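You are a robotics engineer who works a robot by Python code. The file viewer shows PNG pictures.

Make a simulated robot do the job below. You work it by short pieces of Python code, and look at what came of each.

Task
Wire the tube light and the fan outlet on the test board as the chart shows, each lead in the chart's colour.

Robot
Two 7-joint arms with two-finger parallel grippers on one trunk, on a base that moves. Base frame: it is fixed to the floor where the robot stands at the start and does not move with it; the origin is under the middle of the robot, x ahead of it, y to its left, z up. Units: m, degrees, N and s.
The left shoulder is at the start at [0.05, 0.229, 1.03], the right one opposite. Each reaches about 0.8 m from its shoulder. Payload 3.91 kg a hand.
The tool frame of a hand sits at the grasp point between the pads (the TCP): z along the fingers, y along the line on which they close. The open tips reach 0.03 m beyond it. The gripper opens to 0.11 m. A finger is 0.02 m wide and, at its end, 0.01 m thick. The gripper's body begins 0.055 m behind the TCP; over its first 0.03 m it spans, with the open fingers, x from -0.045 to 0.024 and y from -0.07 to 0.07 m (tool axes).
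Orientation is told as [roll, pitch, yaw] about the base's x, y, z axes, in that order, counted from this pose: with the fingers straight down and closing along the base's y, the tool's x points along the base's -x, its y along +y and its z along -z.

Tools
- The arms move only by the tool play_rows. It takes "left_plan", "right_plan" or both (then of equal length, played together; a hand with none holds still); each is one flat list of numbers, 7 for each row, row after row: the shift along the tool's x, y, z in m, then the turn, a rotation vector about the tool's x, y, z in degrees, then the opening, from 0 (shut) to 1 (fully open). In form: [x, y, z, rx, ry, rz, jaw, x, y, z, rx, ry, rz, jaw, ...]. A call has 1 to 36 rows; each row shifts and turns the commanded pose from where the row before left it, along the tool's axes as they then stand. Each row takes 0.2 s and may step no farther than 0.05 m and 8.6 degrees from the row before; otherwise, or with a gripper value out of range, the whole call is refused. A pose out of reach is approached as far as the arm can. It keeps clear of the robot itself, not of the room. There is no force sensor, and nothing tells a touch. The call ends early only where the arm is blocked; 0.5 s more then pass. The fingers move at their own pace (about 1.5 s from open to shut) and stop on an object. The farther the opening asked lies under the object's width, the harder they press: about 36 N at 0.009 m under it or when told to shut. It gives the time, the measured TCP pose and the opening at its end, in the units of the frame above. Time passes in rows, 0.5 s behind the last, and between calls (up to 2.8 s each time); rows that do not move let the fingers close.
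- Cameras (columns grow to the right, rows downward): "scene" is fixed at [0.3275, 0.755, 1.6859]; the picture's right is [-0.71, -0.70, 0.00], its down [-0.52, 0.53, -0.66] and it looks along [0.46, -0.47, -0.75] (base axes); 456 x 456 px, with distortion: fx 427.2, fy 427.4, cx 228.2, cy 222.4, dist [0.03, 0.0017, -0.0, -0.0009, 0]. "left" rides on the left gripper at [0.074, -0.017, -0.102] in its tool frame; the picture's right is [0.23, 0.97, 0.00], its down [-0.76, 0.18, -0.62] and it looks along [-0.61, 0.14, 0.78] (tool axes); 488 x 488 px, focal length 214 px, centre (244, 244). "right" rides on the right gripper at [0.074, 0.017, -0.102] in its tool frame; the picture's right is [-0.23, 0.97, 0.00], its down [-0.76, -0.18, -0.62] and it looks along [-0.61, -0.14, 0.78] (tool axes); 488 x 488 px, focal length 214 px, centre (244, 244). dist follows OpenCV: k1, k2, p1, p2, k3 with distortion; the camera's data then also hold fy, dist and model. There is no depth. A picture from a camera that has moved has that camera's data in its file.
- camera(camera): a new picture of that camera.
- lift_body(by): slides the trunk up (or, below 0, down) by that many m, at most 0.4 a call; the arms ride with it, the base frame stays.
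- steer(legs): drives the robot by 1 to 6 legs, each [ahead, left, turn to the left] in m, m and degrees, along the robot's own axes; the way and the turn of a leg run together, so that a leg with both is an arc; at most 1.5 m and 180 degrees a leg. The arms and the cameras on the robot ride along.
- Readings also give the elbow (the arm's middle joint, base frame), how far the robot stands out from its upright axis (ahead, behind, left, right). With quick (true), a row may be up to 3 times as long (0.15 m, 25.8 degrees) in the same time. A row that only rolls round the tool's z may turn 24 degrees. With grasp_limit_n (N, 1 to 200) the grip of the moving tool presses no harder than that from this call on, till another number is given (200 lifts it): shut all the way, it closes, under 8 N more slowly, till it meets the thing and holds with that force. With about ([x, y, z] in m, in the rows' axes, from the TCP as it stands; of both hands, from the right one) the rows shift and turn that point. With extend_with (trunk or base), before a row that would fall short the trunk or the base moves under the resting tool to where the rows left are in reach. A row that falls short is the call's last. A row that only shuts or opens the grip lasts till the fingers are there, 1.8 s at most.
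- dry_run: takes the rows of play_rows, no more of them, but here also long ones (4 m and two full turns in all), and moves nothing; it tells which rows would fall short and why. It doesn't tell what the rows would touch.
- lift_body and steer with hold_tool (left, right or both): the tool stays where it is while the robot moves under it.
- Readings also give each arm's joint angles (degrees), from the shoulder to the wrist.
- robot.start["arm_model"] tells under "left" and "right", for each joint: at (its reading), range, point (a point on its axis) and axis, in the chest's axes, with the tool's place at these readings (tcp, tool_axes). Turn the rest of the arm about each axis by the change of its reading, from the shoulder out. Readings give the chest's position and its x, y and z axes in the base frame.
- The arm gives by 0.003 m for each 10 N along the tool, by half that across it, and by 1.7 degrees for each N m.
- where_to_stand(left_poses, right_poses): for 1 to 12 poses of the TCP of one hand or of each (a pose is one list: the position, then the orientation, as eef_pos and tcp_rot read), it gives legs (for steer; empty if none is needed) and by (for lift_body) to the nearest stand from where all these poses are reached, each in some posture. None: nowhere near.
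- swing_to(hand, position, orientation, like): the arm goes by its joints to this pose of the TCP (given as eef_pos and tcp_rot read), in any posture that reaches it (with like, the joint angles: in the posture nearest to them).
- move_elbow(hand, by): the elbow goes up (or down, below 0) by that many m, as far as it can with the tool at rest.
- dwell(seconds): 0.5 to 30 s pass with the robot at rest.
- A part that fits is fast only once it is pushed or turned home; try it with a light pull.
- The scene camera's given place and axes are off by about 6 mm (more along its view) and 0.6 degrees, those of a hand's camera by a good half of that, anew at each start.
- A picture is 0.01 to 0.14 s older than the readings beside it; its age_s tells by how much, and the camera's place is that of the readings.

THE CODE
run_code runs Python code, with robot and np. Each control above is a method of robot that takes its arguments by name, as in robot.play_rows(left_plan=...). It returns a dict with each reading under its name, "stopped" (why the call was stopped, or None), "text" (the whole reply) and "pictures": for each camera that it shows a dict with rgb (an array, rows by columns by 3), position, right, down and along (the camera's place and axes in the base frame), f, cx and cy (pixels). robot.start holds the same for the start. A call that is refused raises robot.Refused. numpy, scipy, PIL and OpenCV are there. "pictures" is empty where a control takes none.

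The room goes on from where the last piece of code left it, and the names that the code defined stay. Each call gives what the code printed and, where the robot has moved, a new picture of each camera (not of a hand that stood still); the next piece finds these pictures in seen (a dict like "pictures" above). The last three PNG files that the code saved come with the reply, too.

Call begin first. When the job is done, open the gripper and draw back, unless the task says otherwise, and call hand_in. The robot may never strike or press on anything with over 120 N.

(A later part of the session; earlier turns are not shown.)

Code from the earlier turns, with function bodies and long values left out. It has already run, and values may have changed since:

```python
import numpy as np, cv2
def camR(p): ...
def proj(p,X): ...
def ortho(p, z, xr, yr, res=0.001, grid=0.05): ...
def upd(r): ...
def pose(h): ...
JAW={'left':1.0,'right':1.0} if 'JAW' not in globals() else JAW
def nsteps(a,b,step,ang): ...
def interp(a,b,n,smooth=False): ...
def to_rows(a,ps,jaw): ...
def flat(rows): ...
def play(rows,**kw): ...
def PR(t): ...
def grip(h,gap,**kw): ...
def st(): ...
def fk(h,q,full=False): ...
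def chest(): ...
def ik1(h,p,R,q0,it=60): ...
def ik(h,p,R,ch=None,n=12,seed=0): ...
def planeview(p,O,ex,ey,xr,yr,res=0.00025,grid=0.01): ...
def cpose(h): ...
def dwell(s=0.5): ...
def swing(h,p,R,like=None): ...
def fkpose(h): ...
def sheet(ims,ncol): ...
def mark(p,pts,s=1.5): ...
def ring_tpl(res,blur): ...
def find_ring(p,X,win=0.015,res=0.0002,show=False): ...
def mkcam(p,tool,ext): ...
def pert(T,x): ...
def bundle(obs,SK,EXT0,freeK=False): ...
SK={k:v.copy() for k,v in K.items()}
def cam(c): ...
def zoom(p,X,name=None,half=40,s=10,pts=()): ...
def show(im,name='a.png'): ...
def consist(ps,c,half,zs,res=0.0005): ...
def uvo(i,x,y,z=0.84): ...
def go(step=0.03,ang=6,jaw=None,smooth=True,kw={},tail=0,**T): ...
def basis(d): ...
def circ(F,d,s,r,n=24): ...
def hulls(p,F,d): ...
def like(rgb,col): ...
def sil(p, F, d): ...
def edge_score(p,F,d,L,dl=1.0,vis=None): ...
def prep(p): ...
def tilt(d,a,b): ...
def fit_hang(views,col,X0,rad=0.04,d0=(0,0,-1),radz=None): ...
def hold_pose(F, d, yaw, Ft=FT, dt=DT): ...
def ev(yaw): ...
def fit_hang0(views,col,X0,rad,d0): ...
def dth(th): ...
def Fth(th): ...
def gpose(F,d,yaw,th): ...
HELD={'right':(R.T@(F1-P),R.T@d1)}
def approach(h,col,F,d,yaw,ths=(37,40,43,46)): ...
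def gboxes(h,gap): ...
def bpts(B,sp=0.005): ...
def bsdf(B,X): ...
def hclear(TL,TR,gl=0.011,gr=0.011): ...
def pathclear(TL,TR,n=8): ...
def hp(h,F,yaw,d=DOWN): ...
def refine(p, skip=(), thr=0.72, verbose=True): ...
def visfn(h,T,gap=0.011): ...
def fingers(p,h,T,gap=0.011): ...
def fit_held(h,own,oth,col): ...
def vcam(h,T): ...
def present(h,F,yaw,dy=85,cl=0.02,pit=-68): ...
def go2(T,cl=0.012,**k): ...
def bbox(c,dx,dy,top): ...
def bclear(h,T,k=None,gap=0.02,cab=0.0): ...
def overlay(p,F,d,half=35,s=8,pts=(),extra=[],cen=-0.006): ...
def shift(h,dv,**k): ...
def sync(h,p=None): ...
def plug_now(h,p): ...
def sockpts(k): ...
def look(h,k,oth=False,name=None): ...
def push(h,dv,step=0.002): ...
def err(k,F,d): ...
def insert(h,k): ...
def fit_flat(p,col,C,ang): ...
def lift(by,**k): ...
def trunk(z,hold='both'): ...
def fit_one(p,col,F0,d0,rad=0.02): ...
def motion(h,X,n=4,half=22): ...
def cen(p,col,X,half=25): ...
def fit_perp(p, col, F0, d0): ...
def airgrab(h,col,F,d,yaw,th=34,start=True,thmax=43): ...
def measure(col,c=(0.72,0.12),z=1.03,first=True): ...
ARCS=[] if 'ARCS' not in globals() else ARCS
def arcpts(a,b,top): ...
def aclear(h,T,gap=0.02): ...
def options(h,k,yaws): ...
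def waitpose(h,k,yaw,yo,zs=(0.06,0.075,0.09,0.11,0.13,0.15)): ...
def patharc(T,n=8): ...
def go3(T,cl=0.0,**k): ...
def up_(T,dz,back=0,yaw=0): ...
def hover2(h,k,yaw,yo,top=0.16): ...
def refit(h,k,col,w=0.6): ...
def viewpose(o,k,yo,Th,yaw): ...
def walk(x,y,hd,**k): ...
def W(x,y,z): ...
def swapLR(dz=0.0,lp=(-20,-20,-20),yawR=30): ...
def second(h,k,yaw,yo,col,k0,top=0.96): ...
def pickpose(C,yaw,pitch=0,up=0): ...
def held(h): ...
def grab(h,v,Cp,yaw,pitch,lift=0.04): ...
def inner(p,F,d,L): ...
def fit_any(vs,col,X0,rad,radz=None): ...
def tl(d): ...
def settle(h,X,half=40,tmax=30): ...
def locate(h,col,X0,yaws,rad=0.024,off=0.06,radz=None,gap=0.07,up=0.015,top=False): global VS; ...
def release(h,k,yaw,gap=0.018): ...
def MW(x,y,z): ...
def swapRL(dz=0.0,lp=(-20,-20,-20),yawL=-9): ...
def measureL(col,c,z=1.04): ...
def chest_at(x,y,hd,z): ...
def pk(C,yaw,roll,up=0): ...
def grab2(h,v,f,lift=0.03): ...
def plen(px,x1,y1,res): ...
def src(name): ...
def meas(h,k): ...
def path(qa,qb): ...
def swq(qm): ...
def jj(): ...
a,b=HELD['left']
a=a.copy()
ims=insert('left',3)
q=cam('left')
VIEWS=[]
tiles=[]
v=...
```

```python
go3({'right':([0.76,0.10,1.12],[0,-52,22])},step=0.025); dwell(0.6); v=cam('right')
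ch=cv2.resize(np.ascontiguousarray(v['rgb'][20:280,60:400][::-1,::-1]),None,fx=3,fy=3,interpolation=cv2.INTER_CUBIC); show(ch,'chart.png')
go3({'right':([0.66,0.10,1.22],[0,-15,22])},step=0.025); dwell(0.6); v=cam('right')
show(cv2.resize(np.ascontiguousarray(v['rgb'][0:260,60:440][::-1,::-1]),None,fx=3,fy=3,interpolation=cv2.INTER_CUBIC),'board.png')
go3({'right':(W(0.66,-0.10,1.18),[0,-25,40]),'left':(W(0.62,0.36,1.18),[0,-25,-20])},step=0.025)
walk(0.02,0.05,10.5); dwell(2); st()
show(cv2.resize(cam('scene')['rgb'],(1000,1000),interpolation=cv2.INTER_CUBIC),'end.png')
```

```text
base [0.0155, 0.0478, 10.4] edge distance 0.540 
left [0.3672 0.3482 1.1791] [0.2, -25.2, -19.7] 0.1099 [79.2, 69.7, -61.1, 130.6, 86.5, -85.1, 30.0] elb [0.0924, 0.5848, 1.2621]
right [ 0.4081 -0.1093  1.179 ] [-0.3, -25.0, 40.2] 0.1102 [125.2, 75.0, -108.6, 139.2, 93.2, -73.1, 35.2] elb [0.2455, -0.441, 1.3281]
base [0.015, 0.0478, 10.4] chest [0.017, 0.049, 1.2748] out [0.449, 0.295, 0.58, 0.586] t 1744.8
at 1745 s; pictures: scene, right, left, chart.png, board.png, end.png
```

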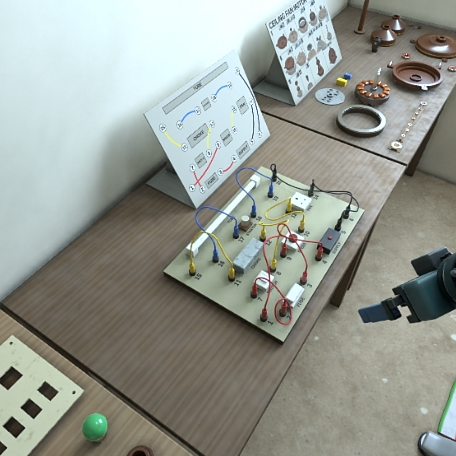

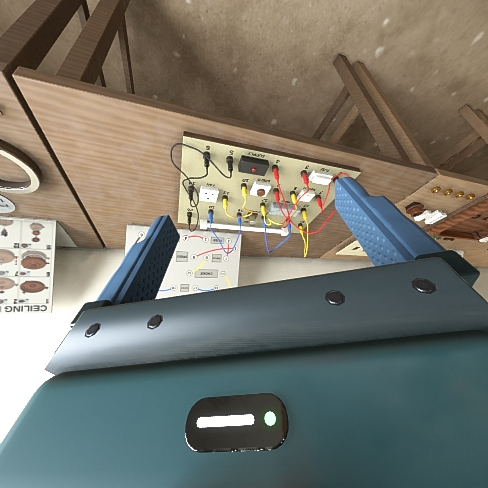

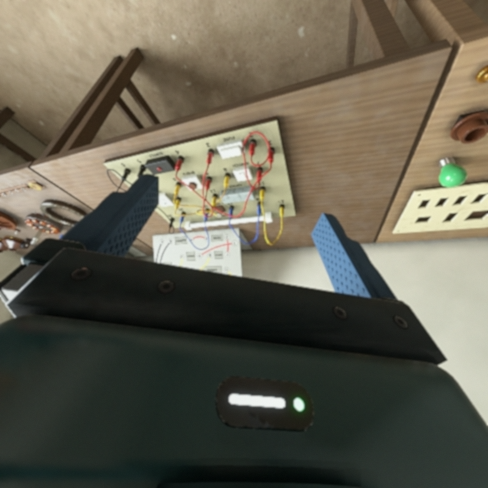

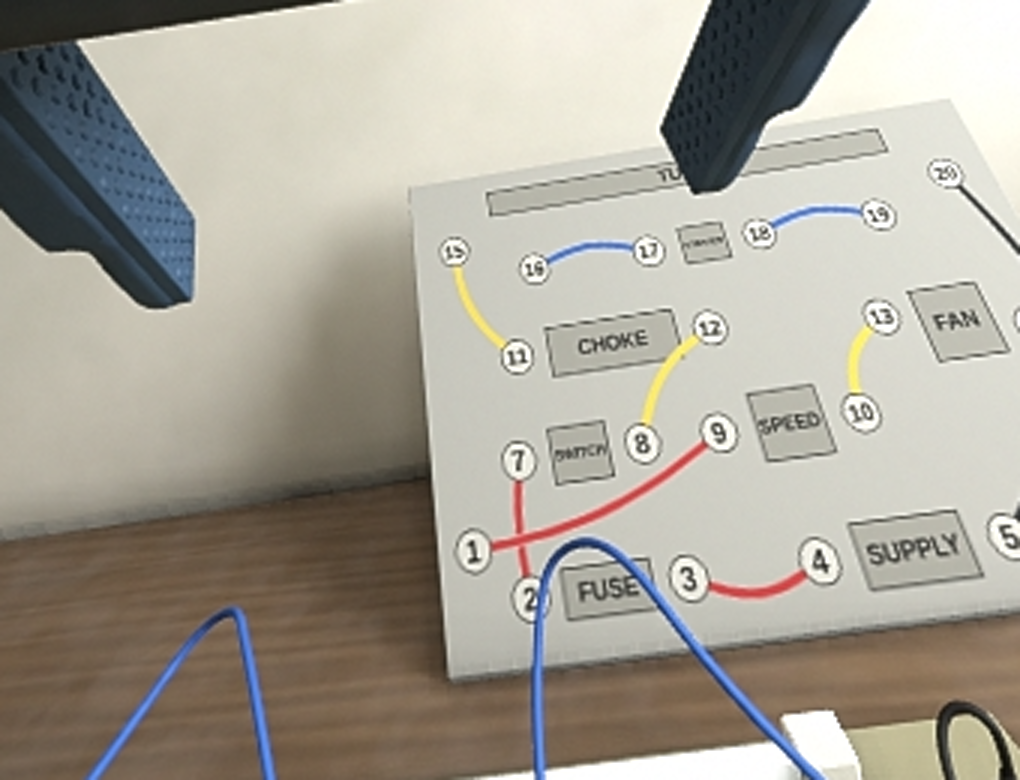

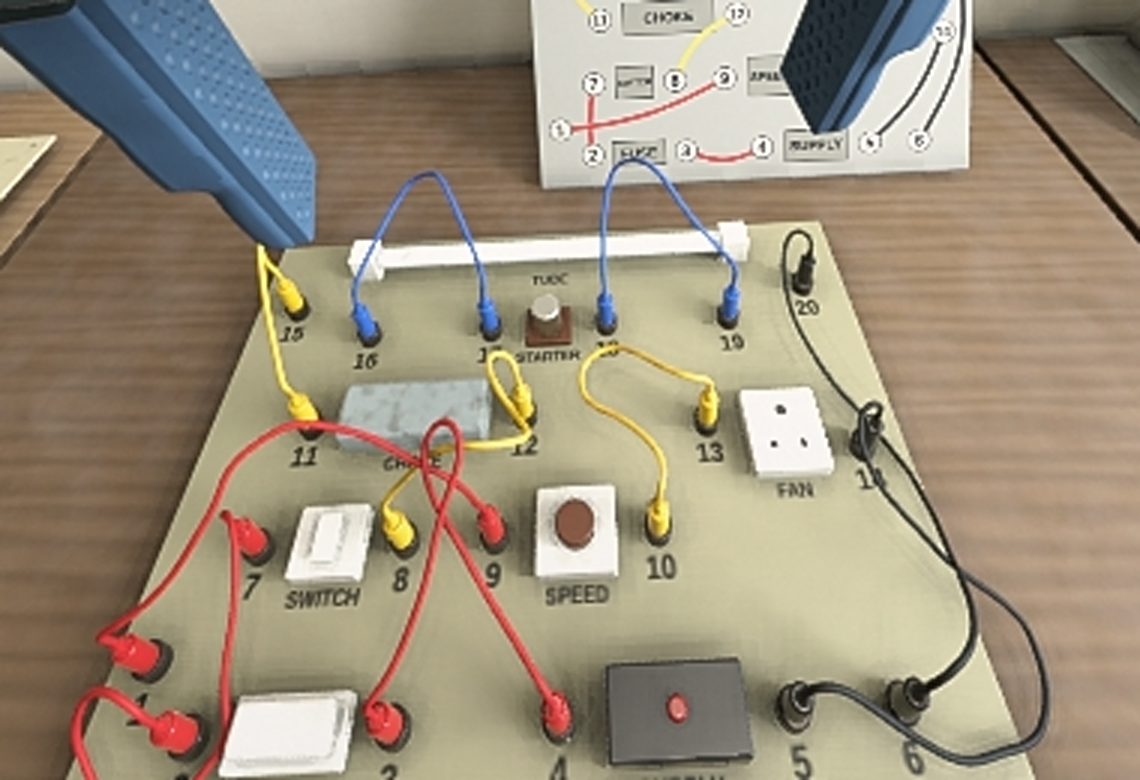

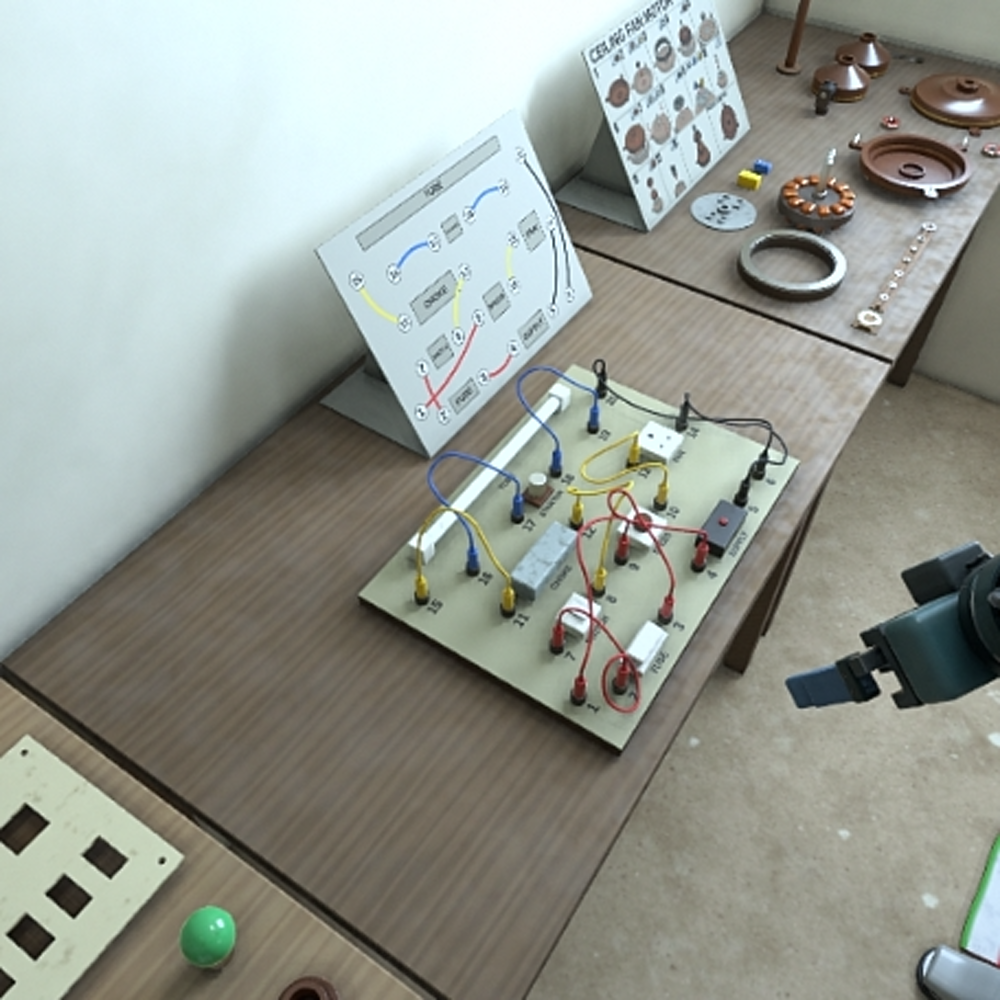

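```python
s0=robot.start['pictures']['scene']['rgb']; s1=cam('scene')['rgb']
df=np.clip(np.abs(s0.astype(float)*s1.mean()/s0.mean()-s1)*3,0,255).astype(np.uint8)
show(np.hstack([cv2.resize(x,(640,640),interpolation=cv2.INTER_CUBIC) for x in (s0,s1,df)]),'diff.png')
```

```text
at 1745 s; pictures: diff.png
```

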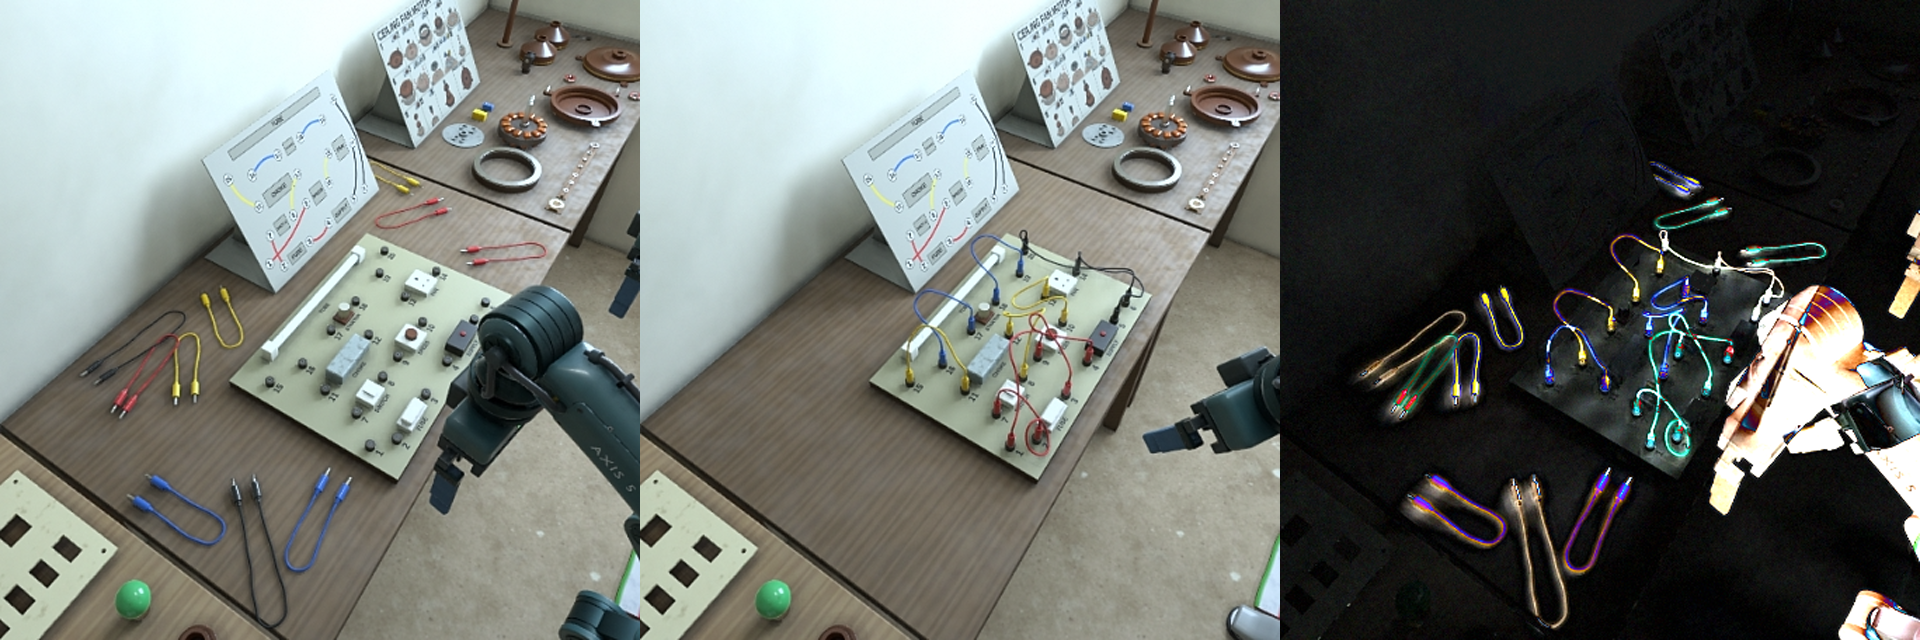

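Request:
hand_in()

```text
Handed in.
```

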